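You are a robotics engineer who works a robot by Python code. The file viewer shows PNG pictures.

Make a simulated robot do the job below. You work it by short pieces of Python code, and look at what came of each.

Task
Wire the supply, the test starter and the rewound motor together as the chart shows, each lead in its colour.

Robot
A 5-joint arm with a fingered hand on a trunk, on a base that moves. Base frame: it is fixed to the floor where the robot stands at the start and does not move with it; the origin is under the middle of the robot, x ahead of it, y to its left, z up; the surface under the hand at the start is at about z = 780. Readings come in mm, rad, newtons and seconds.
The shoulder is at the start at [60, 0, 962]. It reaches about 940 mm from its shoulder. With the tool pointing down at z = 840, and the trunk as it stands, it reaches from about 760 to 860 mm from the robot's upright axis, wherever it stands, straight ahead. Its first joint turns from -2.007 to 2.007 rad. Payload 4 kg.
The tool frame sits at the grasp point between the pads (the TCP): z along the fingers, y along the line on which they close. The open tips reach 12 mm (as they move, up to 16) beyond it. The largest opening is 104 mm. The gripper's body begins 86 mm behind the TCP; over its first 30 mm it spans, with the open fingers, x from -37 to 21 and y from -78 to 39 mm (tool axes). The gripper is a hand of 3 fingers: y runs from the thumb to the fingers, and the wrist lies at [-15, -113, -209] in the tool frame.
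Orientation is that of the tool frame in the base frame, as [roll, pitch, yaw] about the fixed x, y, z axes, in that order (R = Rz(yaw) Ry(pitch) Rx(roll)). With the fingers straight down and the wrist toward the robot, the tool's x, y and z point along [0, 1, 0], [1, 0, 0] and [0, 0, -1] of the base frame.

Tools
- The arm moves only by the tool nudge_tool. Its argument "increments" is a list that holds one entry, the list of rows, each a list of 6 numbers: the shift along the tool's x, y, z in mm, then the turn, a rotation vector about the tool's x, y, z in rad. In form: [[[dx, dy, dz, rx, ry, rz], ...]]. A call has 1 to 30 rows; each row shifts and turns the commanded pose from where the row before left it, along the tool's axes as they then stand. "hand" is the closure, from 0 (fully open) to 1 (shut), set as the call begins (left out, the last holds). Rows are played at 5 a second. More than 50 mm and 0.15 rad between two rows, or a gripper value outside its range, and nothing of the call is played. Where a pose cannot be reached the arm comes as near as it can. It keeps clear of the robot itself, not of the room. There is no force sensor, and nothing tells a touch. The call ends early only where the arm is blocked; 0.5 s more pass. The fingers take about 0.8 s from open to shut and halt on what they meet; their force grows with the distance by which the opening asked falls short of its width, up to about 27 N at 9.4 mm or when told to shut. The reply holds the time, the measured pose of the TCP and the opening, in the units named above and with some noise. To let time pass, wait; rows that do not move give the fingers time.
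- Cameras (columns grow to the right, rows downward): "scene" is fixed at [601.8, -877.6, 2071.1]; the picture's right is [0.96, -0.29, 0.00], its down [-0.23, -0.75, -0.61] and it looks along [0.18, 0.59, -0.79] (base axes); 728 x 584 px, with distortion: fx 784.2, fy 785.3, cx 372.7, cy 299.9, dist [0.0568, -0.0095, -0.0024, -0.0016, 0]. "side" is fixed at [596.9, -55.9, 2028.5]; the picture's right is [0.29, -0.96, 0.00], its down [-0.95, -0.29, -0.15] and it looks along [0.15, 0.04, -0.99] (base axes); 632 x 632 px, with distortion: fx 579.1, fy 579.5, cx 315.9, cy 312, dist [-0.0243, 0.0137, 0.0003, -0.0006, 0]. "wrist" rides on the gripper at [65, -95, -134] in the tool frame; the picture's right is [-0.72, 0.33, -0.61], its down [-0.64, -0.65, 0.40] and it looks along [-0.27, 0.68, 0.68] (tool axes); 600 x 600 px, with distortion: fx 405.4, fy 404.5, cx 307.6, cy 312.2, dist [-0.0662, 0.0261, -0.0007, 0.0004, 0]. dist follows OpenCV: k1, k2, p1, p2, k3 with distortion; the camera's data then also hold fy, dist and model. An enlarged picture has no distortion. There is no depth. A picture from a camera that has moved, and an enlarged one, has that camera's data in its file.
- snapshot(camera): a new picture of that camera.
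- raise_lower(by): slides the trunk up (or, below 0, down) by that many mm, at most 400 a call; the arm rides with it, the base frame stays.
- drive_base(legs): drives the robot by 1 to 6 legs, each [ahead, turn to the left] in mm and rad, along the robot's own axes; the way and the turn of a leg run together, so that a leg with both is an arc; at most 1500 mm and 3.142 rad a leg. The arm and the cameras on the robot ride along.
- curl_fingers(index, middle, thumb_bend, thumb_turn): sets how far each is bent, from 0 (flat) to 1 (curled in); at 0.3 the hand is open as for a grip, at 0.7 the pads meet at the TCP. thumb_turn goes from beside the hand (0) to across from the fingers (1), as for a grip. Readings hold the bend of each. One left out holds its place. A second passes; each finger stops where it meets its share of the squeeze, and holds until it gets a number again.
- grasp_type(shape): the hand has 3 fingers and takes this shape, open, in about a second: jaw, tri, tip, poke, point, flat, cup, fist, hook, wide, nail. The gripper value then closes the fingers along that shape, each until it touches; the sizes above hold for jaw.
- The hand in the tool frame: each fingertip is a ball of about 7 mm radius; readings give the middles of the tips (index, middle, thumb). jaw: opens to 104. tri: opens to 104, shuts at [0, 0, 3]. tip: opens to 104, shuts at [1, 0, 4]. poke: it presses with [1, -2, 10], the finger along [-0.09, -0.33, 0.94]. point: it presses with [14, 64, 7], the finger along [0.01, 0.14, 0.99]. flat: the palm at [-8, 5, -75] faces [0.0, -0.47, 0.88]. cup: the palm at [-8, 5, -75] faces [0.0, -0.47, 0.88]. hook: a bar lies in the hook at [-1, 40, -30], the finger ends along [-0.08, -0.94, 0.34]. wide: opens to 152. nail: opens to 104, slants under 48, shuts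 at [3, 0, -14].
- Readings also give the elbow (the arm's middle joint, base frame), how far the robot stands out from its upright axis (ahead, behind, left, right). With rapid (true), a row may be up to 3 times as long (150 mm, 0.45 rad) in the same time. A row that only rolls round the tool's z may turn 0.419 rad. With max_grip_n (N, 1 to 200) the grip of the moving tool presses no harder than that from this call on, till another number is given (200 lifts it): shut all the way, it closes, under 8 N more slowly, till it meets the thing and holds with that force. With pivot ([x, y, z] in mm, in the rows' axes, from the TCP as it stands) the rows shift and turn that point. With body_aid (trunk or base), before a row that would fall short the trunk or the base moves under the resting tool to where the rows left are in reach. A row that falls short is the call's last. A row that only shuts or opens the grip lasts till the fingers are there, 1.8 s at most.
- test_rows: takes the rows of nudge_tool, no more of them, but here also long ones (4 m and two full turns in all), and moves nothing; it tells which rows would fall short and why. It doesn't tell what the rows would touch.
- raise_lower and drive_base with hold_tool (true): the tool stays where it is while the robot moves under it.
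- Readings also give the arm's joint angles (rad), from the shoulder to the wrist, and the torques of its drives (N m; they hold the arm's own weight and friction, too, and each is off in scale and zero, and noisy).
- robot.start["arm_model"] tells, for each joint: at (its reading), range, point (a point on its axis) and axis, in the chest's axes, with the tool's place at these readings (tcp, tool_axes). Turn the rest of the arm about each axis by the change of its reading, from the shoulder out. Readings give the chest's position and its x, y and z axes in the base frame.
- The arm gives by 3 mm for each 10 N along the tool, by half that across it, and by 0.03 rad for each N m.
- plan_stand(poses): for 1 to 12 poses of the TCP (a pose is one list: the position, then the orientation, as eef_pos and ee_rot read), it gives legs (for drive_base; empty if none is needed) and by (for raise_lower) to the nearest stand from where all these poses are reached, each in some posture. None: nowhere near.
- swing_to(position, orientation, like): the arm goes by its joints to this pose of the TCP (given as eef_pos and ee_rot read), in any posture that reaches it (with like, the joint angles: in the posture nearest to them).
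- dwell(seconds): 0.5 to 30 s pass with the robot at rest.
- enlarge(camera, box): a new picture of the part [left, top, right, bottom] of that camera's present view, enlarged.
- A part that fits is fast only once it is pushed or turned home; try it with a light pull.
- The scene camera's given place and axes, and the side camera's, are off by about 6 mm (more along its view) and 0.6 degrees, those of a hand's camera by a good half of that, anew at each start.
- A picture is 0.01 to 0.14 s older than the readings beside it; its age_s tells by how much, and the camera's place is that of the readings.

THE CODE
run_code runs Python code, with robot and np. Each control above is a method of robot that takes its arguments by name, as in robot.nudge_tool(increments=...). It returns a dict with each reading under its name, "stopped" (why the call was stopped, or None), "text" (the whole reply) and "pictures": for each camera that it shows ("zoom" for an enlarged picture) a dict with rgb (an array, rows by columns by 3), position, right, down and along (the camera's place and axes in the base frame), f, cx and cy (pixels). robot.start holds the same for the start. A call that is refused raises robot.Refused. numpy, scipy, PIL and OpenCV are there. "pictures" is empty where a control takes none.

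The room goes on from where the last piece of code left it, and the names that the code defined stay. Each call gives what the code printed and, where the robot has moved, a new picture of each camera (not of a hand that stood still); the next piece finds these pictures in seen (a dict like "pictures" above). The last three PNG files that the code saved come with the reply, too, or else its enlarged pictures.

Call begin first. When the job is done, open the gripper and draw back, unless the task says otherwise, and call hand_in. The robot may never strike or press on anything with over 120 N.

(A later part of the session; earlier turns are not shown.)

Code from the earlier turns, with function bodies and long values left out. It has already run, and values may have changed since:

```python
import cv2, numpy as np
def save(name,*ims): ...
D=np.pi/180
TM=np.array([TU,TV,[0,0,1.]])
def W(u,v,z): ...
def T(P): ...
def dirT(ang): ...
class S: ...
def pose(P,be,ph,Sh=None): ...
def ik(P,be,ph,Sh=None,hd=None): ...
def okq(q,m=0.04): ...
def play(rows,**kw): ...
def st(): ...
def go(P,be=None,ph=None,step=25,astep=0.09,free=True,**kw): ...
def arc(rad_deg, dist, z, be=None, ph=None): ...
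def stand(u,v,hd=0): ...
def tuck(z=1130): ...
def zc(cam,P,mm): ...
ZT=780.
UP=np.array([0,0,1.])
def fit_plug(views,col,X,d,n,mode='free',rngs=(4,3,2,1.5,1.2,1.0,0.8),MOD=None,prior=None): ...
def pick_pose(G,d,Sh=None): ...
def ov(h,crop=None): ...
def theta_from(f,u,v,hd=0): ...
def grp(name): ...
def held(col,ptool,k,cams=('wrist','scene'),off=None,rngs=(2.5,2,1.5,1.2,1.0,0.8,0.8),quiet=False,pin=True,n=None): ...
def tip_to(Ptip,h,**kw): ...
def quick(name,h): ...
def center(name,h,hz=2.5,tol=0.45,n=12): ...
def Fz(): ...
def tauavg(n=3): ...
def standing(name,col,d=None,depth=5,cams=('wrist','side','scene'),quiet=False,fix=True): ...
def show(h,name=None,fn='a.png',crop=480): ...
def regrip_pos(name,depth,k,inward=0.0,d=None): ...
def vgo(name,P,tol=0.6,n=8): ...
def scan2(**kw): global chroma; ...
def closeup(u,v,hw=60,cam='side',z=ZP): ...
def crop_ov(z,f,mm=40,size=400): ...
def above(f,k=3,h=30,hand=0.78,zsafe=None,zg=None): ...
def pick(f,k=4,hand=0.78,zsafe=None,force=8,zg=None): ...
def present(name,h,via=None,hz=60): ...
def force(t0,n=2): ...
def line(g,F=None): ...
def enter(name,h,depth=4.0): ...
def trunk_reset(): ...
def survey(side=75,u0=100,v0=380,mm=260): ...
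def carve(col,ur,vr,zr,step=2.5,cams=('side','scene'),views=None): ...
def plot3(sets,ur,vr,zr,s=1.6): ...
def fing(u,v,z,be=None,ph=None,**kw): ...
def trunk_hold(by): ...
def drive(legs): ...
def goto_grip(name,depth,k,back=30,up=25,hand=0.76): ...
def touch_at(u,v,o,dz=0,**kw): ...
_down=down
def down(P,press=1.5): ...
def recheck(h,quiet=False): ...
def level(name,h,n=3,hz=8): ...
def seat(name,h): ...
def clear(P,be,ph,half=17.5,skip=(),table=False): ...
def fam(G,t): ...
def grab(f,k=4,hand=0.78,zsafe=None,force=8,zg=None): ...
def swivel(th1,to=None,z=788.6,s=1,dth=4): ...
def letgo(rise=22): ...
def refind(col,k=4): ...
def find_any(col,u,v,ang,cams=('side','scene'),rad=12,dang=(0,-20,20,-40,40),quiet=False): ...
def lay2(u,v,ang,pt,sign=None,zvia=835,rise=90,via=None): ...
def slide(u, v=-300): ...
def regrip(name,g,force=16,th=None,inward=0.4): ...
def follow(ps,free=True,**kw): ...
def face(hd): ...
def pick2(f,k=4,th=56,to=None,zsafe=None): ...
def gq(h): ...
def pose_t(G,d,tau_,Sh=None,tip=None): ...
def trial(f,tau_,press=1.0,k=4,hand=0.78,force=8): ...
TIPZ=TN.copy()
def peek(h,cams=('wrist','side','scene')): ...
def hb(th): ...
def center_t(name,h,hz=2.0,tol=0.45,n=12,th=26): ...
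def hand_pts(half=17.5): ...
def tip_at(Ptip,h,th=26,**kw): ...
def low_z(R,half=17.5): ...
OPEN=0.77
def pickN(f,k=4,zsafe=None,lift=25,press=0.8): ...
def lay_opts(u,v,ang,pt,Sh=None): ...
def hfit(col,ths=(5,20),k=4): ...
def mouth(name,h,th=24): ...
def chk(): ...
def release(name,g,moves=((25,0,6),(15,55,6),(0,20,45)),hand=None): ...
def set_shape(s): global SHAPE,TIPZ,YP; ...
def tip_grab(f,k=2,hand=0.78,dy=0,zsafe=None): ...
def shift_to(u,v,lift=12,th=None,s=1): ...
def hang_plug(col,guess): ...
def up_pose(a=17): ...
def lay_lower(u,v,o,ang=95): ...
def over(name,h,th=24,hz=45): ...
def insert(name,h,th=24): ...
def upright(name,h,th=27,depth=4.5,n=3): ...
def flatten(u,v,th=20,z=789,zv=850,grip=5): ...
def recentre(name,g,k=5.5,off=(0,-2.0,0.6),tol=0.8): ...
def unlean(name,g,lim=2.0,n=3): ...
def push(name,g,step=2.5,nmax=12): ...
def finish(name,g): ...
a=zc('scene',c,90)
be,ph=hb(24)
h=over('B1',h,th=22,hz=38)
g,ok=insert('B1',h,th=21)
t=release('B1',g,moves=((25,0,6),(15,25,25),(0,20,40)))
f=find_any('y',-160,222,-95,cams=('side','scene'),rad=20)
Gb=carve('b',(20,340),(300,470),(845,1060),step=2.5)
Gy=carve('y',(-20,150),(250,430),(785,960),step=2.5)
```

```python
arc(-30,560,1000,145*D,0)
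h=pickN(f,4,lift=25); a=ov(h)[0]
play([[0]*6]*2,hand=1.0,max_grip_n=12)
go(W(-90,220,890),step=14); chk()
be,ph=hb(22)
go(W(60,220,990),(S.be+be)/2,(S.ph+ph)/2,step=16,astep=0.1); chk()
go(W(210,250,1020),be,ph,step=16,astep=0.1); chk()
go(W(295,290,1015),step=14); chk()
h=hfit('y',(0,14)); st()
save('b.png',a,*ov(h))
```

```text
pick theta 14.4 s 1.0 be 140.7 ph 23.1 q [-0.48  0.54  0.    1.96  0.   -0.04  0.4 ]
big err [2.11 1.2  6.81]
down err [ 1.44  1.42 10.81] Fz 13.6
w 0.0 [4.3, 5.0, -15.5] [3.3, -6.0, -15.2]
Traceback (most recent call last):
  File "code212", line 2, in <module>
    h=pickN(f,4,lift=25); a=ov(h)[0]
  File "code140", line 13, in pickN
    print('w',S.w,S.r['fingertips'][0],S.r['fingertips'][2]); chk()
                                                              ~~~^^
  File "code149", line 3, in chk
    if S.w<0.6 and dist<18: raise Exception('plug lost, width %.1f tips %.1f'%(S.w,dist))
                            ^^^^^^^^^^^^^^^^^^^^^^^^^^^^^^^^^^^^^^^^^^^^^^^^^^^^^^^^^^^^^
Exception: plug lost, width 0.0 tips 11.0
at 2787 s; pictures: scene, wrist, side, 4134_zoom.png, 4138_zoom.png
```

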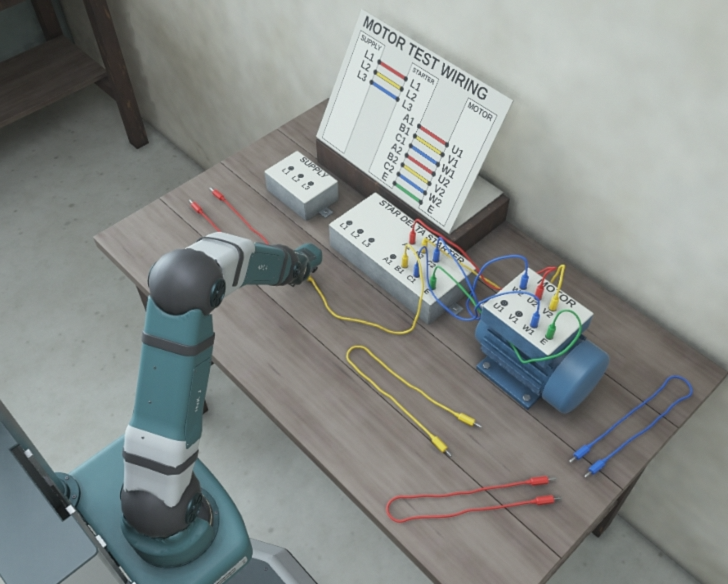

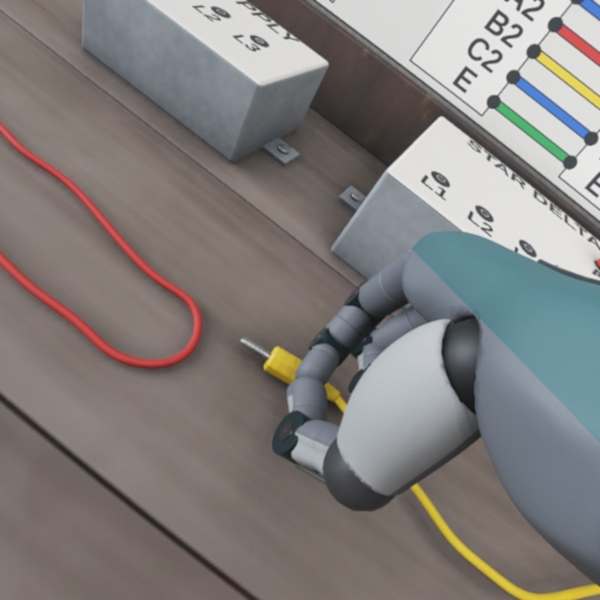

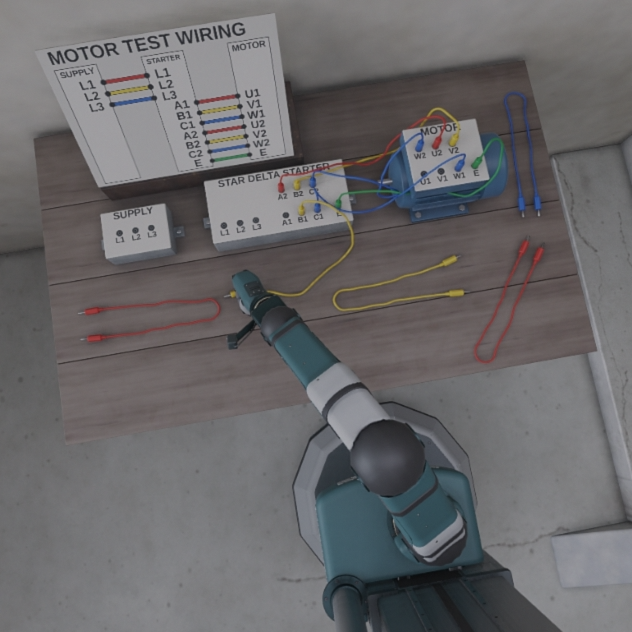

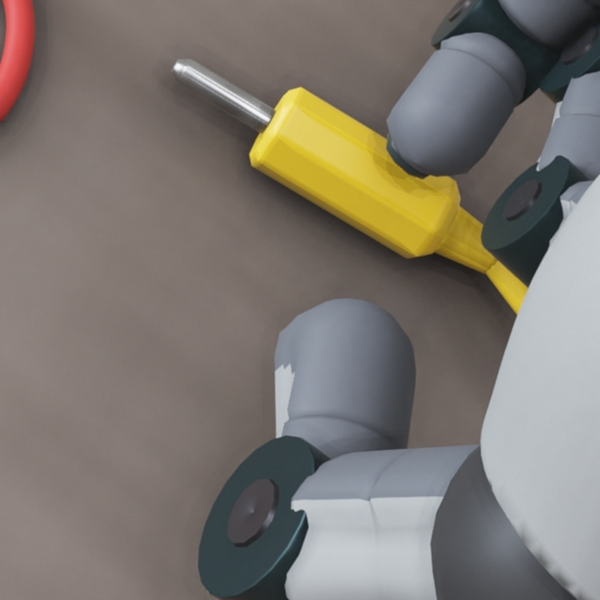

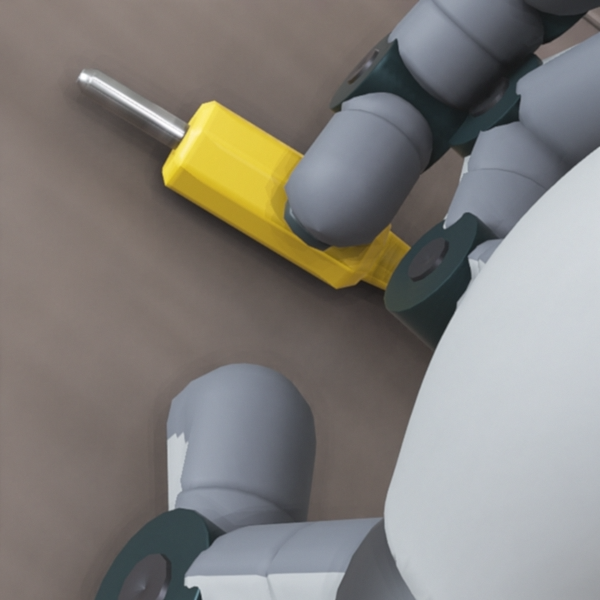

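```python
def pickN(f,k=4,zsafe=None,lift=25,press=0.8,grip=12):
    for tr in range(3):
        P,be,ph,pt=above(f,k,20,OPEN,zsafe if tr==0 else None,zg=ZT+8); c=clear(P,be,ph)
        if c[0][1]<5: raise Exception('pick too close %s'%c)
        z=zc('wrist',f['C'],40); g=fit_plug([z],f['col'],f['X'],f['d'],UP,'table',rngs=(3,2,1.5,1,0.8))
        if g is not None and g['inl']>25:
            dy=(g['C']-f['C'])@S.R[:,1]-(S.P-S.Pc)@S.R[:,1]; print('wrist check',(g['C']-f['C'])@TM.T,g['n'],'dy %.1f'%dy)
            if abs(dy)<3.5: P=P+S.R[:,1]*dy*0.6; break
        c=T(f['C']); f=find_any(f['col'],c[0],c[1],f['ang'],cams=('wrist',),rad=20)
        if 'C' not in f: raise Exception('plug not found')
    else: raise Exception('plug keeps moving')
    _down(P,press); a=zc('wrist',S.P+S.R@TIPZ,35)
    if S.P[2]-P[2]>4: go(P+[0,0,30],step=10); raise Exception('fingers stand on something')
    play([[0]*6]*5,hand=1.0,max_grip_n=6); play([[0]*6],hand=1.0,max_grip_n=9)
    if lift: go(P+[0,0,8],step=4); go(P+[0,0,lift],step=8)
    play([[0]*6]*2,hand=1.0,max_grip_n=grip)
    print('w',S.w,S.r['fingertips'][0],S.r['fingertips'][2]); chk()
    h=held(f['col'],pt,k,cams=('wrist',),pin=False,off=np.array([0,-1.5,2.]),rngs=(4,3,2,1.5,1.2,1.0,0.8,0.8)); h['pre']=a; return h
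play([[0]*6]*4,hand=OPEN); go(S.Pc+[0,0,25],step=10)
f=find_any('y',-160,253,-95,cams=('wrist',),rad=20)
h=pickN(f,4,lift=25); save('b.png',h['pre'],*ov(h))
```

```text
y C [-160.69  258.16  786.5 ] ang -99.2 [65] 62 med 0.02
pick theta 13.5 s 1.0 be 141.0 ph 21.8 q [-0.47  0.57  0.    1.89  0.    0.    0.38]
wrist check [ 0.25 -0.73  0.  ] [61] dy -1.0
down err [-0.31  1.07  1.03] Fz 0.1
w 7.6 [2.7, 10.1, -14.3] [3.1, -13.1, -15.5]
held: theta 14.8 pt [0.97 0.   0.26] k 5.7 off [-0.18 -2.09  0.71] tt [37.55 -2.   -4.49] [63] 61 dil [-0.06]
at 2799 s; pictures: scene, wrist, side, b.png
```

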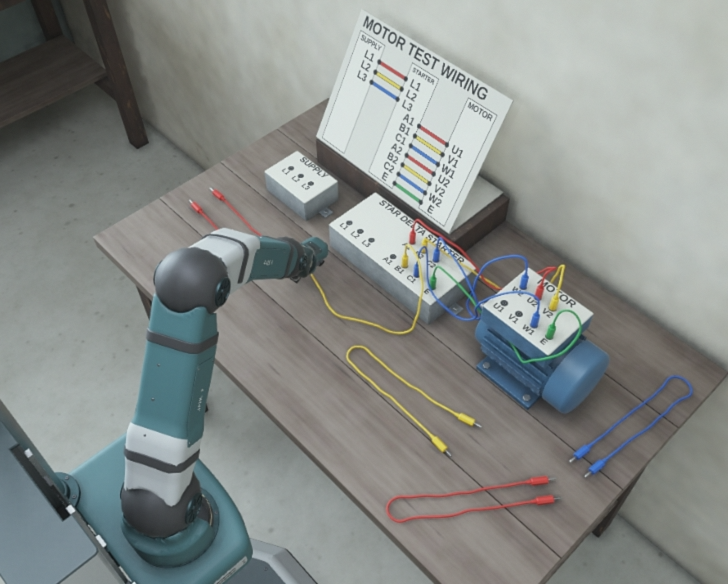

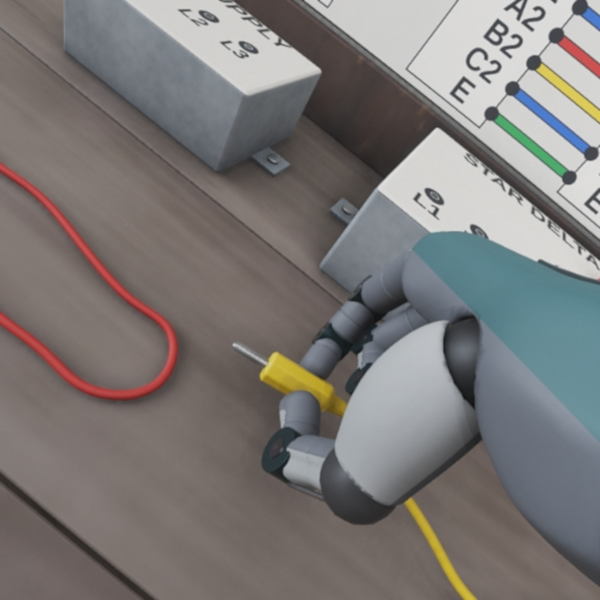

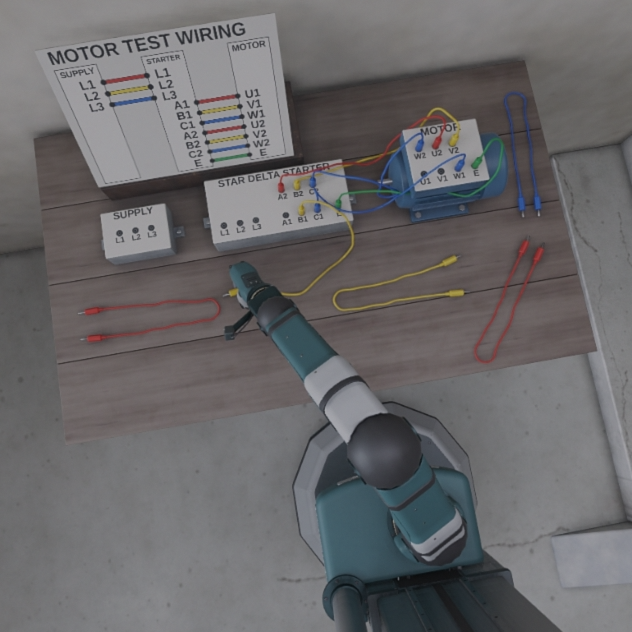

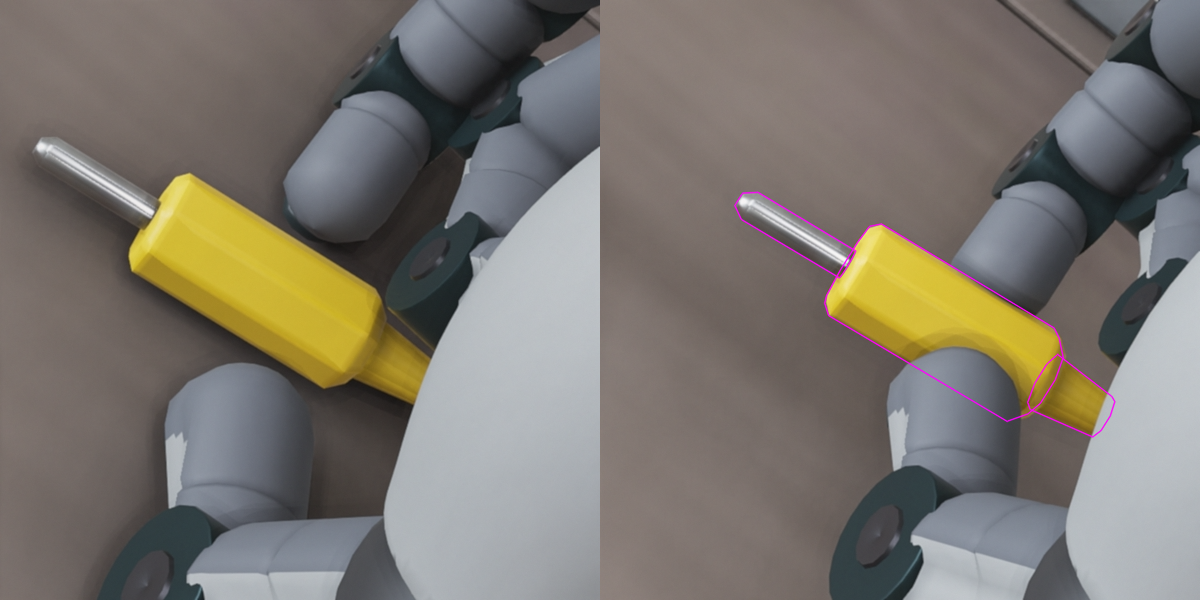

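```python
go(W(-100,230,890),step=14); chk()
go(W(50,230,960),140*D,0,step=16,astep=0.1); chk()
go(W(250,250,960),135*D,-20*D,step=16,astep=0.1); chk()
a=robot.snapshot(camera='scene')['pictures']['scene']
be,ph=hb(22)
go(W(300,270,990),be,ph,step=14,astep=0.1); chk()
h=hfit('y',(0,14)); st()
save('c.png',a,*ov(h))
```

```text
held theta 17.6 y 0.00 k 4.9 out 1.5 w 6.6 58
TCP(uvz) [300.   269.32 989.8 ] radial 14.5 be 107.5 ph -76.3 w 6.6 q [ 0.24  0.05  2.28 -0.45 -1.33] base [ 131.71 -321.46  962.4 ] hd 0.5 t 2809.8
at 2810 s; pictures: scene, wrist, side, c.png
```

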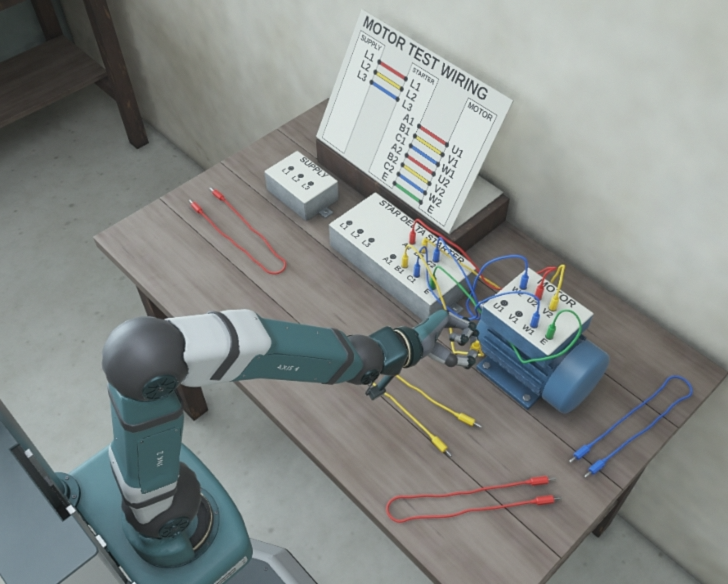

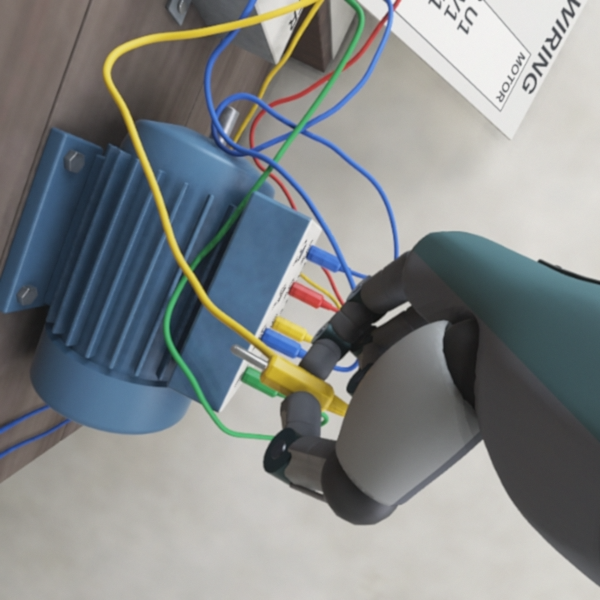

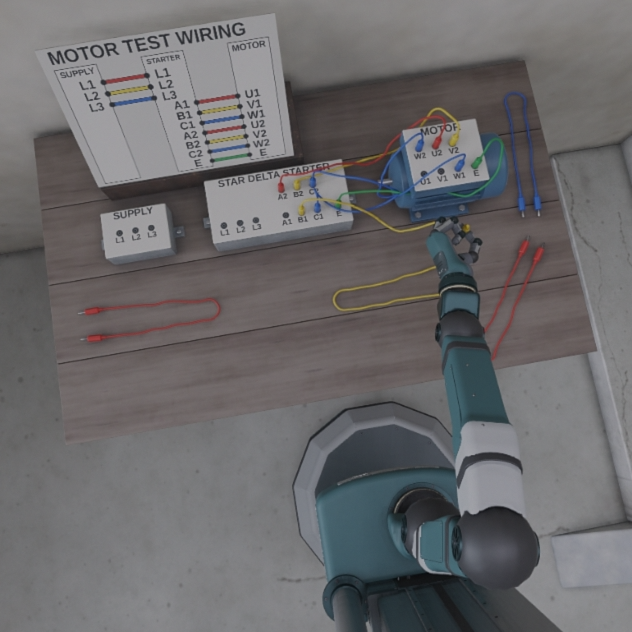

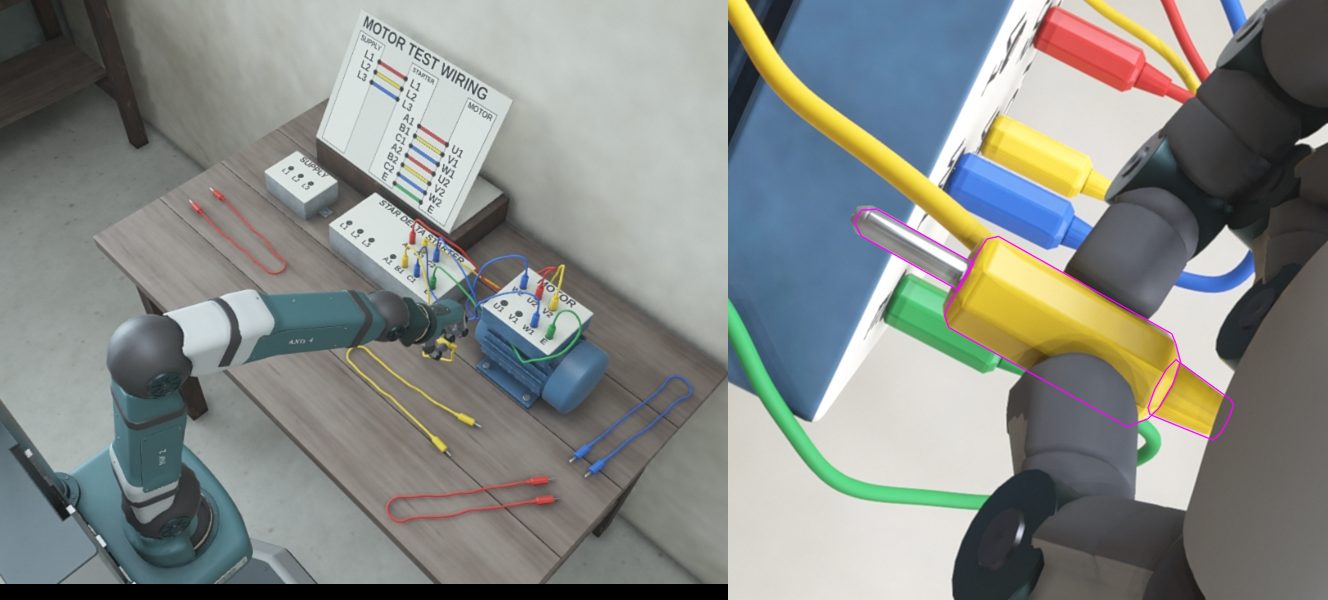

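```python
tip_at(W(325,325,975),h,22,step=10); tip_at(W(312,358,973),h,22,step=8)
a=robot.snapshot(camera='wrist')['pictures']['wrist']
tip_at(W(290,378,971),h,22,step=6)
b=robot.snapshot(camera='wrist')['pictures']['wrist']
h=hfit('y',(17,)); save('b.png',a,b,*ov(h))
```

```text
held theta 16.9 y 0.01 k 4.8 out 1.6 w 6.6 51
at 2815 s; pictures: scene, wrist, side, b.png
```

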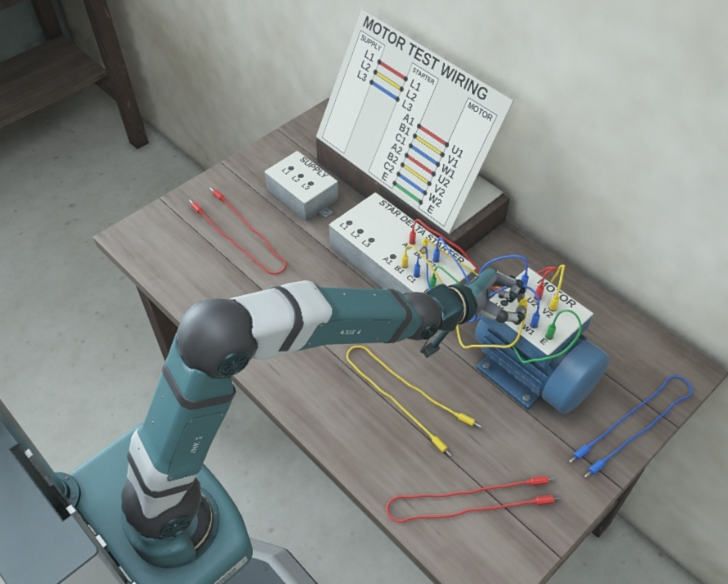

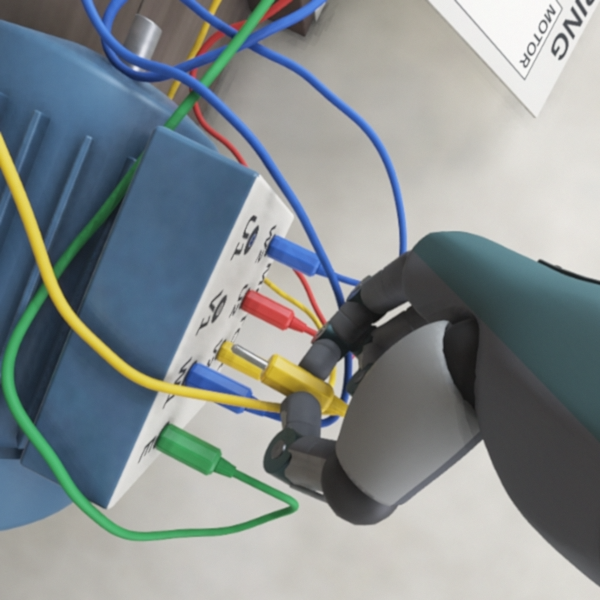

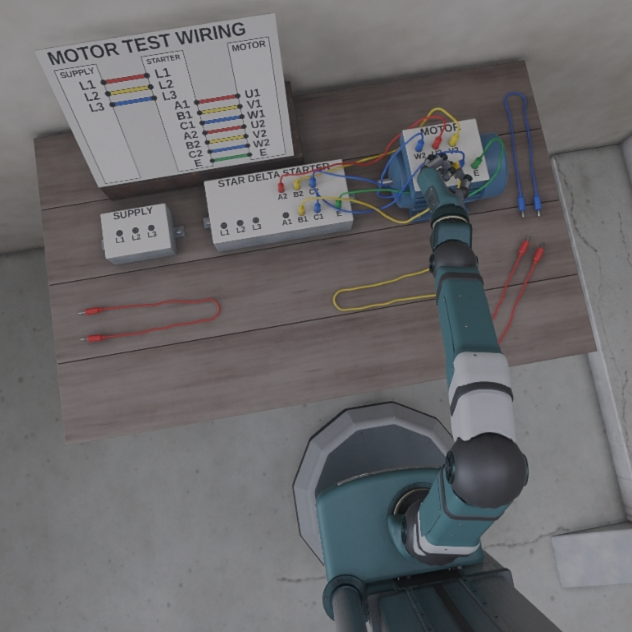

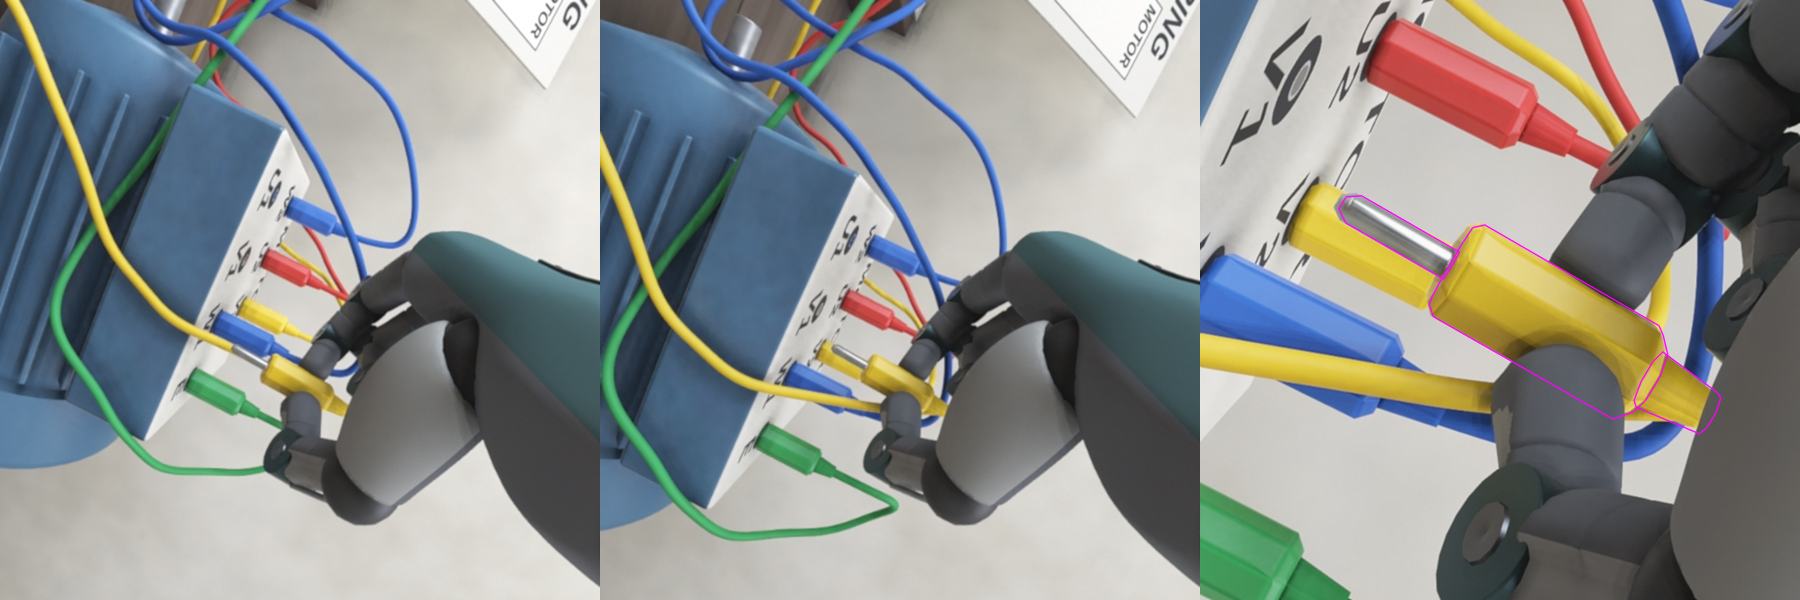

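```python
h=over('V1',h,th=24,hz=16)
```

```text
held theta 13.8 y -0.03 k 5.5 out 1.6 w 6.5 52
fixpose ['U1', 'V1'] d [ 0.36 -0.43  0.5 ] [ 0.    0.01 -0.  ] rms 0.03
held: theta 12.0 pt [ 0.98 -0.05  0.21] k 5.5 off [-0.48 -1.81  1.78] tt [37.45 -3.75 -5.22] [51, 17, 33] 99 dil [-0.1  -0.06  0.18]
V1 tip-socket [-0.78 -1.01 11.66] tilt [-7.36 -9.64] w 6.5 P-Pc [-0.75  0.1  -0.36]
heading 50 [('W1', 10.1, 1), ('W2', 13.0, 2), ('U2', 16.1, 2)]
at 2817 s; pictures: scene, wrist, side, a.png
```

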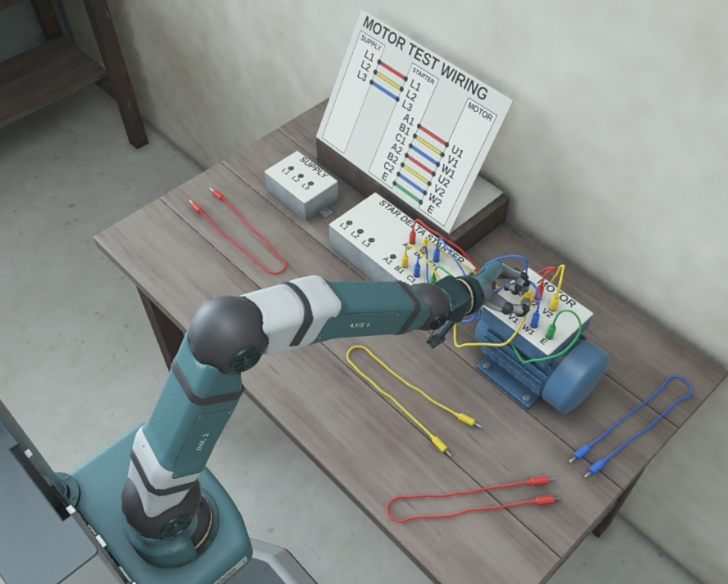

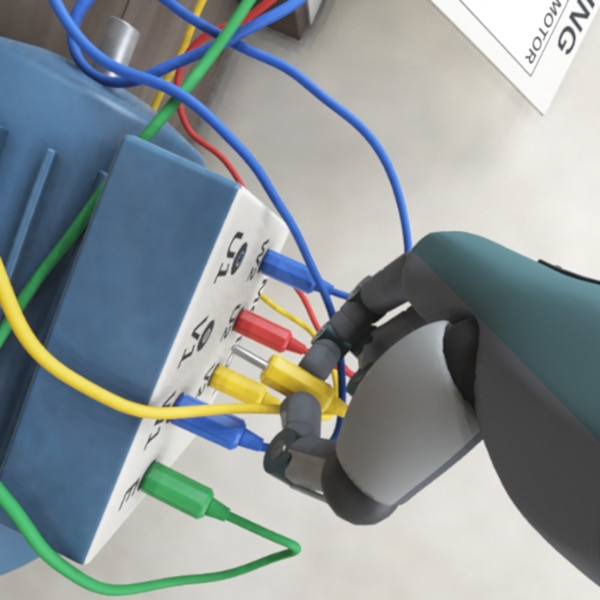

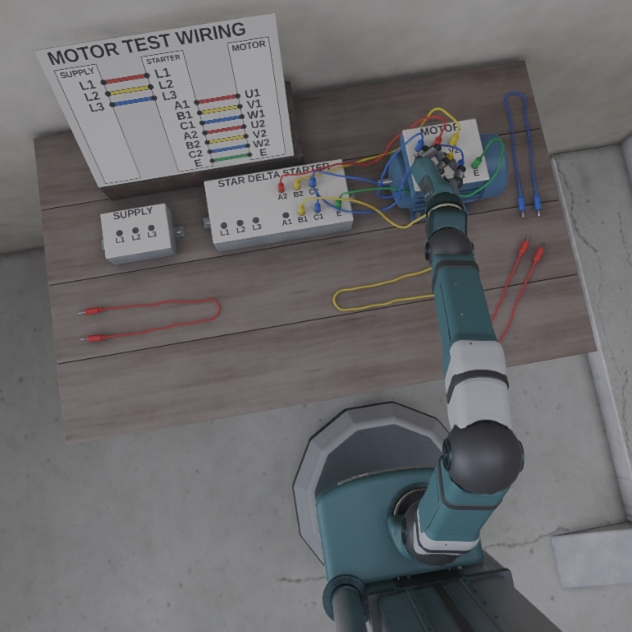

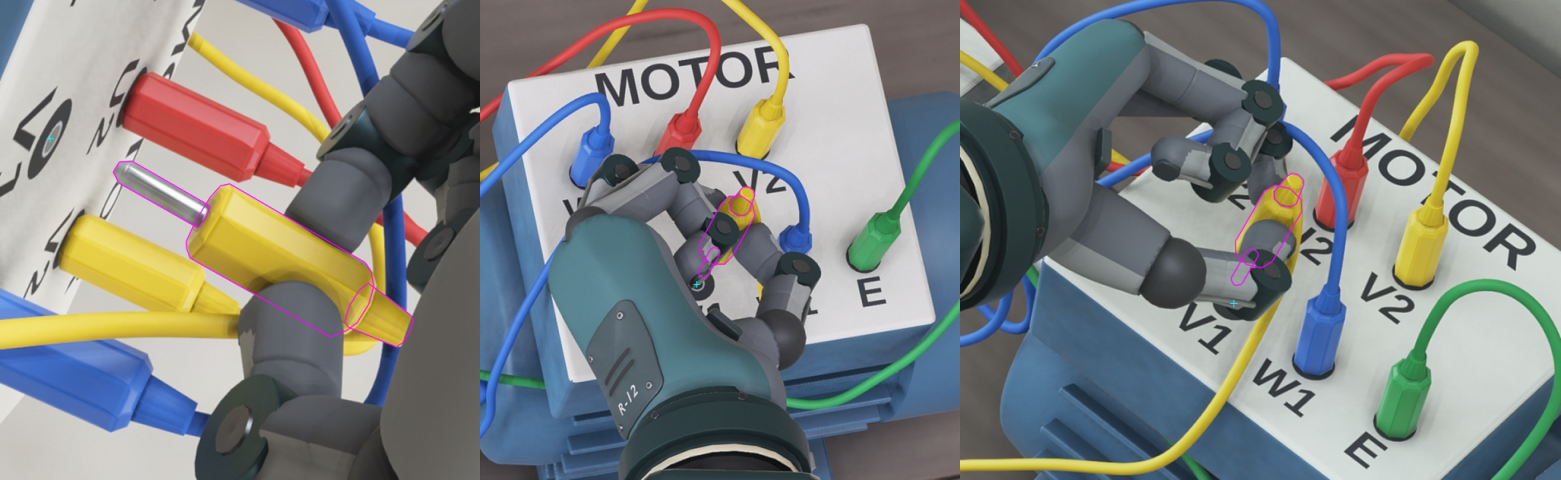

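```python
g,ok=insert('V1',h,th=24)
```

```text
V1 tip-socket [-0.86 -0.54  5.47] tilt [ -6.81 -10.09] w 6.5 P-Pc [-1.08 -0.25  0.41]
  e [-0.83 -0.57  3.03]
  e [-0.17  1.44  1.96]
  e [0.35 0.35 1.1 ]
V1 tip-socket [-0.16 -0.02 -1.74] tilt [ -6.77 -10.54] w 6.5 P-Pc [-1.17  0.68 -0.69]
F [-0.34 -0.62  0.11]
  depth 3.1 tilt [-2.6 -5.6] k 5.3 off [-0.7 -1.8  1.6] [56, 13, 25] 91 w 6.6 F [ 0.2 -0.1  0.8] give -0.6
  depth 4.0 tilt [ 1. -1.] k 5.4 off [-0.9 -1.9  1.6] [62, 10, 21] 90 w 6.2 F [0.4 0.6 1.6] give 0.1
  depth 4.0 tilt [ 0.7 -1. ] k 5.3 off [-1.  -2.   1.8] [62, 12, 21] 90 w 5.2 F None give -0.0
  depth 7.4 tilt [ 0.4 -1.2] k 5.1 off [-0.9 -2.1  1.7] [59, 15, 21] 92 w 4.3 F [-0.6  1.   1.2] give -1.2
  depth 8.2 tilt [0.7 0.1] k 4.5 off [-1.  -1.9  1.8] [58, 13, 20] 89 w 4.1 F [-0.5 -0.2  1.1] give -0.0
  depth 9.8 tilt [ 2.5 -1.2] k 4.3 off [-0.7 -1.3  1.1] [58, 12, 23] 92 w 4.3 F [0.5 1.5 2. ] give 0.6
  depth 9.8 tilt [ 2.4 -1.3] k 4.0 off [-0.6 -1.3  1.1] [58, 13, 23] 94 w 4.5 F [-0.2  1.7  5.6] give 2.8
  depth 10.0 tilt [ 2.5 -1.3] k 3.5 off [-0.7 -1.3  1.2] [57, 13, 23] 92 w 4.6 F [-0.1  2.1  8.2] give 4.7
  depth 10.3 tilt [ 2.8 -1.2] k 3.0 off [-0.8 -1.2  1.3] [57, 11, 23] 90 w 4.6 F [ 0.3  1.7 10.9] give 6.3
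  unlean [ 1.41 -0.6 ]  depth 11.8 tilt [ 1.7 -0.8] k 3.0 off [-0.7 -1.1  1.2] [57, 11, 23] 90 w 4.6 F None give 5.0
  depth 15.5 tilt [ 1.6 -0.6] k 3.1 off [-0.4 -1.5  0.7] [58, 11, 24] 92 w 4.6 F [-1.2  2.3  8.1] give 3.8
  depth 15.7 tilt [ 1.8 -0.5] k 3.0 off [-0.8 -1.   1.4] [58, 10, 23] 88 w 4.6 F [ 0.2  2.1 10.5] give 6.0
seated
at 2853 s; pictures: scene, wrist, side, a.png
```

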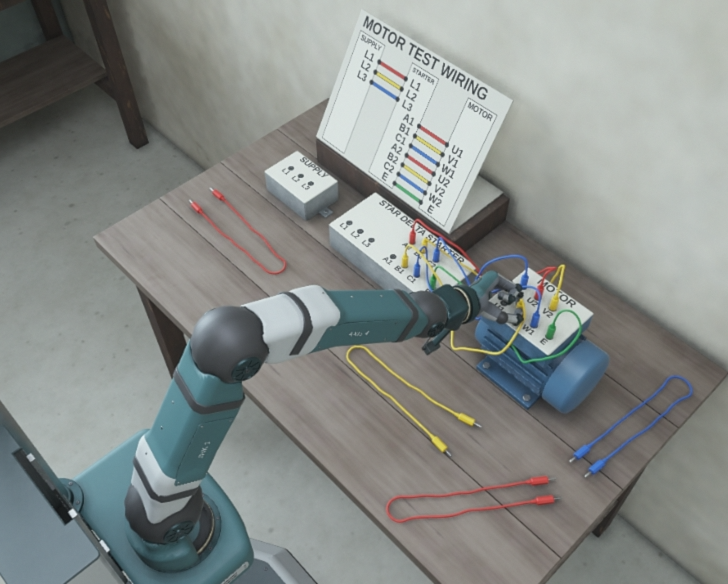

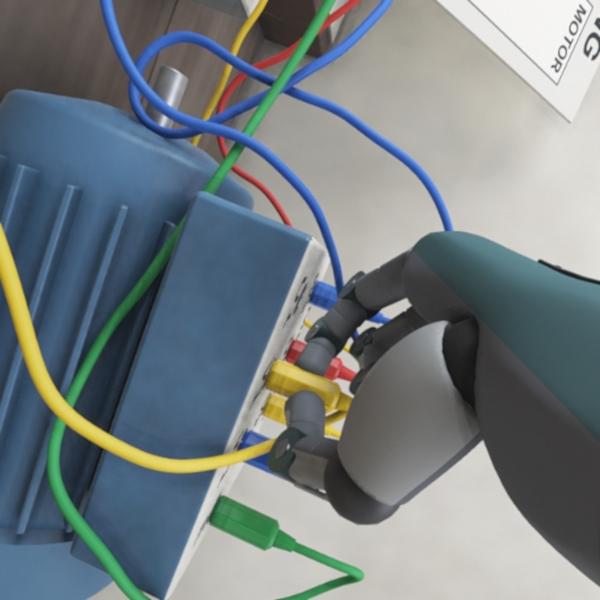

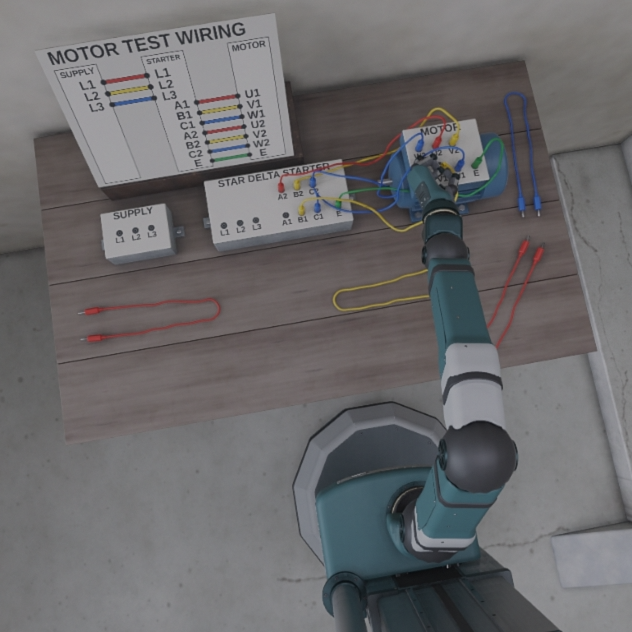

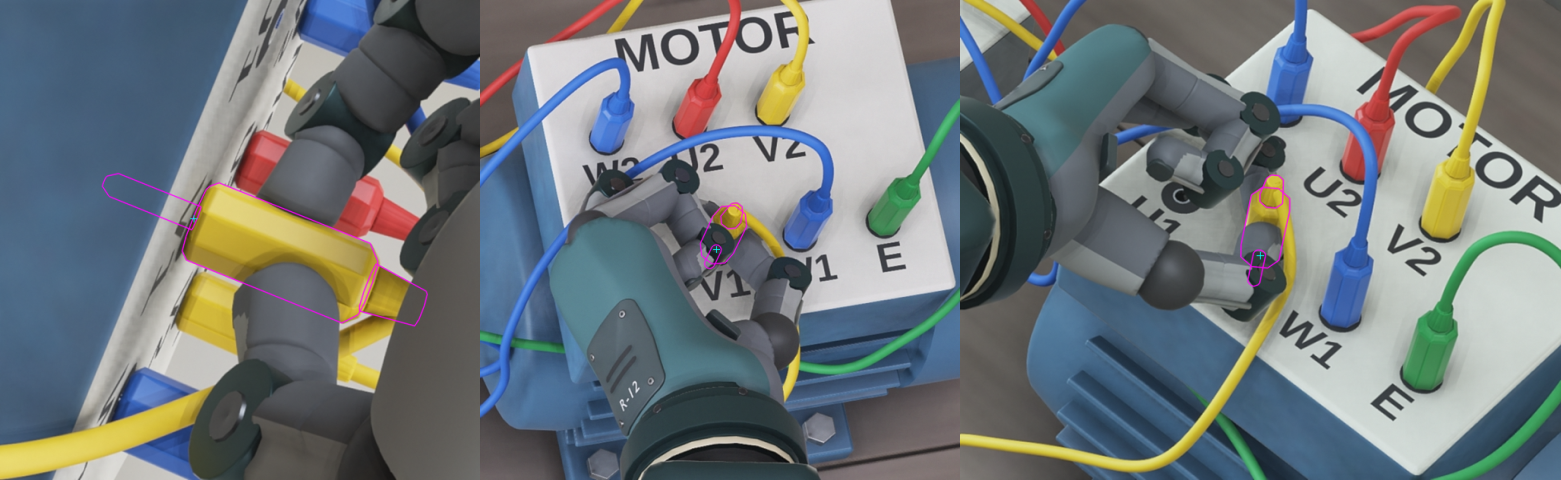

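```python
t=release('V1',g,moves=((25,0,8),(15,25,25),(0,25,45))); trunk_reset(); show(t,'V1',fn='c.png')
go(S.Pc+[0,0,40],step=25); tuck(); arc(-35,480,1130,135*D,0)
fr1=find_any('r',477,251,37); fr2=find_any('r',506,230,37)
fb1=find_any('b',496,353,-174); fb2=find_any('b',532,349,-173)
fy1=find_any('y',307,252,74); fy2=find_any('y',307,179,94)
save('b.png',closeup(400,200,220))
for u in (-200,0,130,300,450):
    print(u,[(lambda t:None if t is None else (round(t[0]),int(t[1]),okq(t[2])))(theta_from(f_,u,-310,20)) for f_ in (fr1,fr2,fb1,fb2,fy1,fy2)])
```

```text
pull test: depth 15.9 give -0.6
V1 final depth 16.0 [-0.77 -0.83] [68, 42, 50]
r C [478.37 252.11 786.5 ] ang 36.1 [82, 84] 165 med 0.10
r C [507.27 230.8  786.5 ] ang 36.1 [82, 83] 162 med 0.12
b C [496.41 351.45 786.5 ] ang -173.8 [79, 73] 149 med 0.08
b C [532.11 347.63 786.5 ] ang -173.7 [79, 72] 144 med 0.15
y C [308.65 250.13 786.5 ] ang 74.2 [81, 79] 153 med 0.13
y C [308.62 177.02 786.5 ] ang 94.1 [80, 78] 157 med 0.10
-200 [None, None, (-50, -1, False), (-47, -1, False), None, (44, -1, True)]
0 [None, None, None, None, (45, -1, True), (24, -1, True)]
130 [None, None, None, None, (28, -1, True), (13, -1, True)]
300 [None, None, None, None, (11, -1, True), (-3, -1, True)]
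450 [(70, -1, True), None, None, None, (0, -1, True), (-17, -1, True)]
at 2871 s; pictures: scene, wrist, side, c.png, b.png
```

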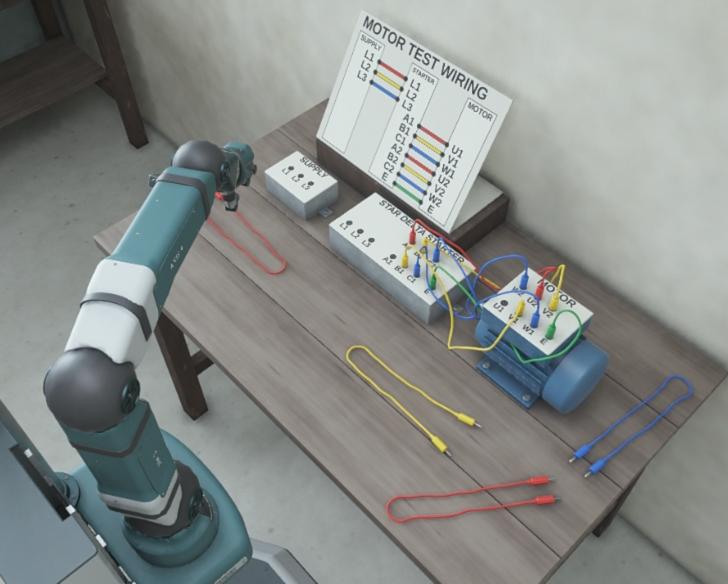

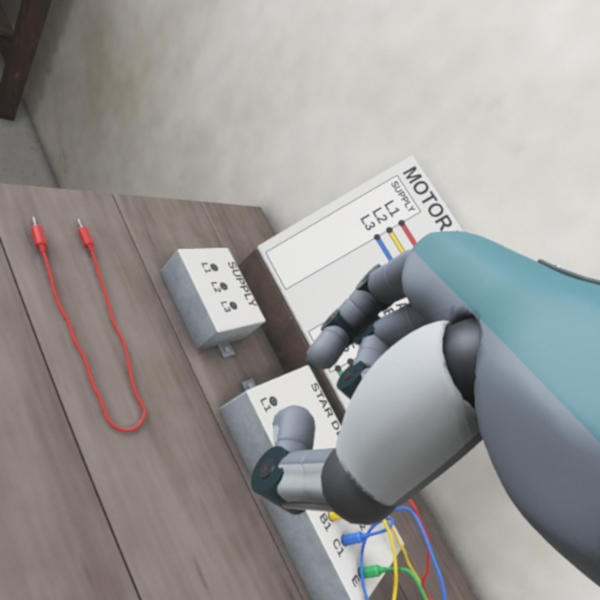

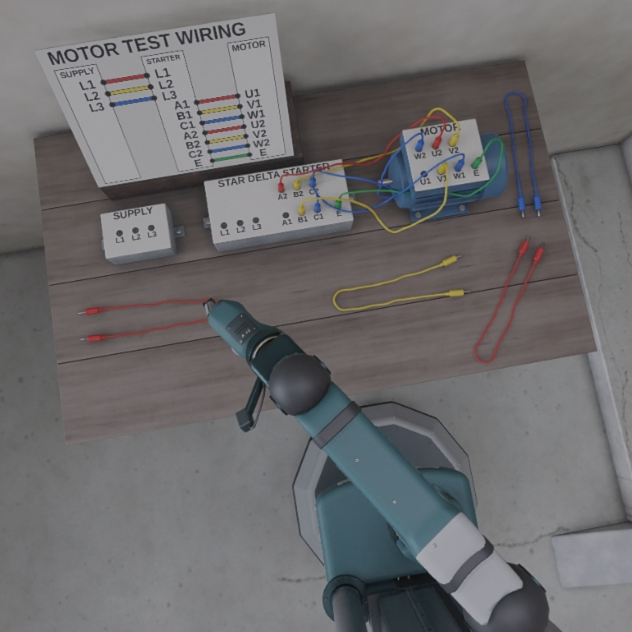

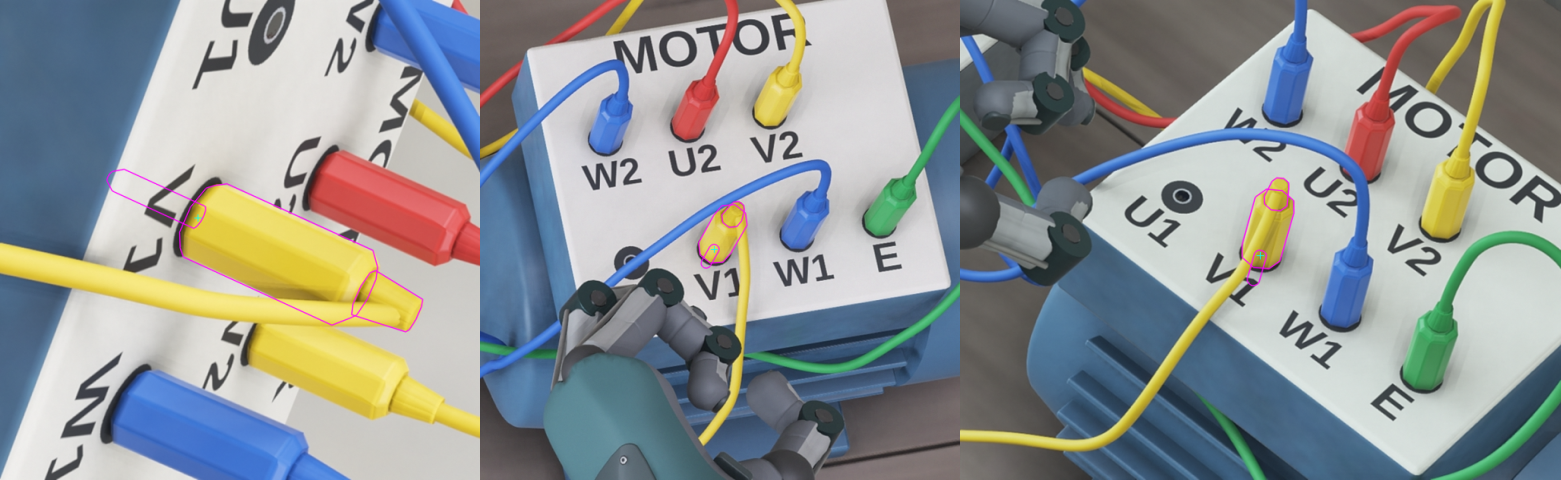

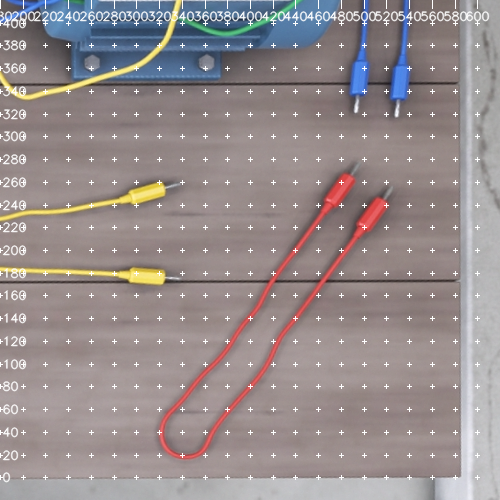

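```python
def twist(f,da):
    g=dict(f); g['d']=dirT(f['ang']+da); return g
def room(f,others,k=4,da=0,half=19.5,zg=8):
    d=dirT(f['ang']+da); G=f['C']-k*f['d']; G[2]=ZT+zg; P,be,ph,pt=pick_pose(G,d); H=hand_pts(half); pts=P+H[:,:3]@pose(P,be,ph).T; out=[]
    for o_ in others:
        ax=o_['C']+np.linspace(-15,15,13)[:,None]*o_['d']; dd=np.linalg.norm(pts[:,None]-ax[None],axis=2).min(1)-H[:,3]-6.5; out.append((round(dd.min(),1),int(dd.argmin())))
    return 'theta %.0f s %d'%(np.degrees(np.arctan2(pt[2],abs(pt[0]))),np.sign(pt[0])),out,'table %.1f'%(pts[2:,2]-H[2:,3]-ZT).min(),okq(ik(P,be,ph))
tuck(); stand(-195,-328,0); arc(20,480,1130,135*D,0)
f1=find_any('r',-485,215,-88); f2=find_any('r',-485,272,-90)
for da in (0,-8): print(da,room(f1,[f2],da=da),room(f2,[f1],da=da))
print(hand_pts(19.5))
save('b.png',closeup(-400,220,190))
```

```text
TCP(uvz) [-181.46  237.23 1133.7 ] radial 2.3 be 134.9 ph 0.2 w 24.1 q [ 0.03 -0.1   1.72  0.73  0.  ] base [-187.79 -323.74  963.2 ] hd 0.8 t 2883.9
r C [-479.68  211.55  786.5 ] ang -85.7 [82, 63] 137 med 0.11
r C [-478.85  271.35  786.5 ] ang -90.5 [85, 71] 153 med 0.07
0 ('theta 28 s 1', [(np.float64(6.8), 2)], 'table 0.9', True) ('theta 20 s 1', [(np.float64(3.4), 3)], 'table 1.1', True)
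-8 ('theta 20 s 1', [(np.float64(6.6), 2)], 'table 1.1', True) ('theta 14 s 1', [(np.float64(4.4), 3)], 'table 1.2', True)
[[   2.    19.5  -14.     8. ]
 [   2.   -19.5  -15.     8. ]
 [   2.    37.5  -18.    10. ]
 [   2.   -41.5  -18.     9.5]
 [   3.    54.5  -40.    11. ]
 [   3.    44.5  -58.    11. ]
 [   0.   -41.5  -52.    15. ]
 [  -9.     0.   -38.    10. ]
 [ -11.    40.   -38.    10. ]
 [  -3.    20.   -70.    22. ]
 [  -3.   -10.  -100.    32. ]
 [  -8.   -55.  -145.    40. ]
 [  65.   -95.  -134.    28. ]
 [ -15.  -113.  -209.    55. ]]
at 2886 s; pictures: scene, wrist, side, b.png
```

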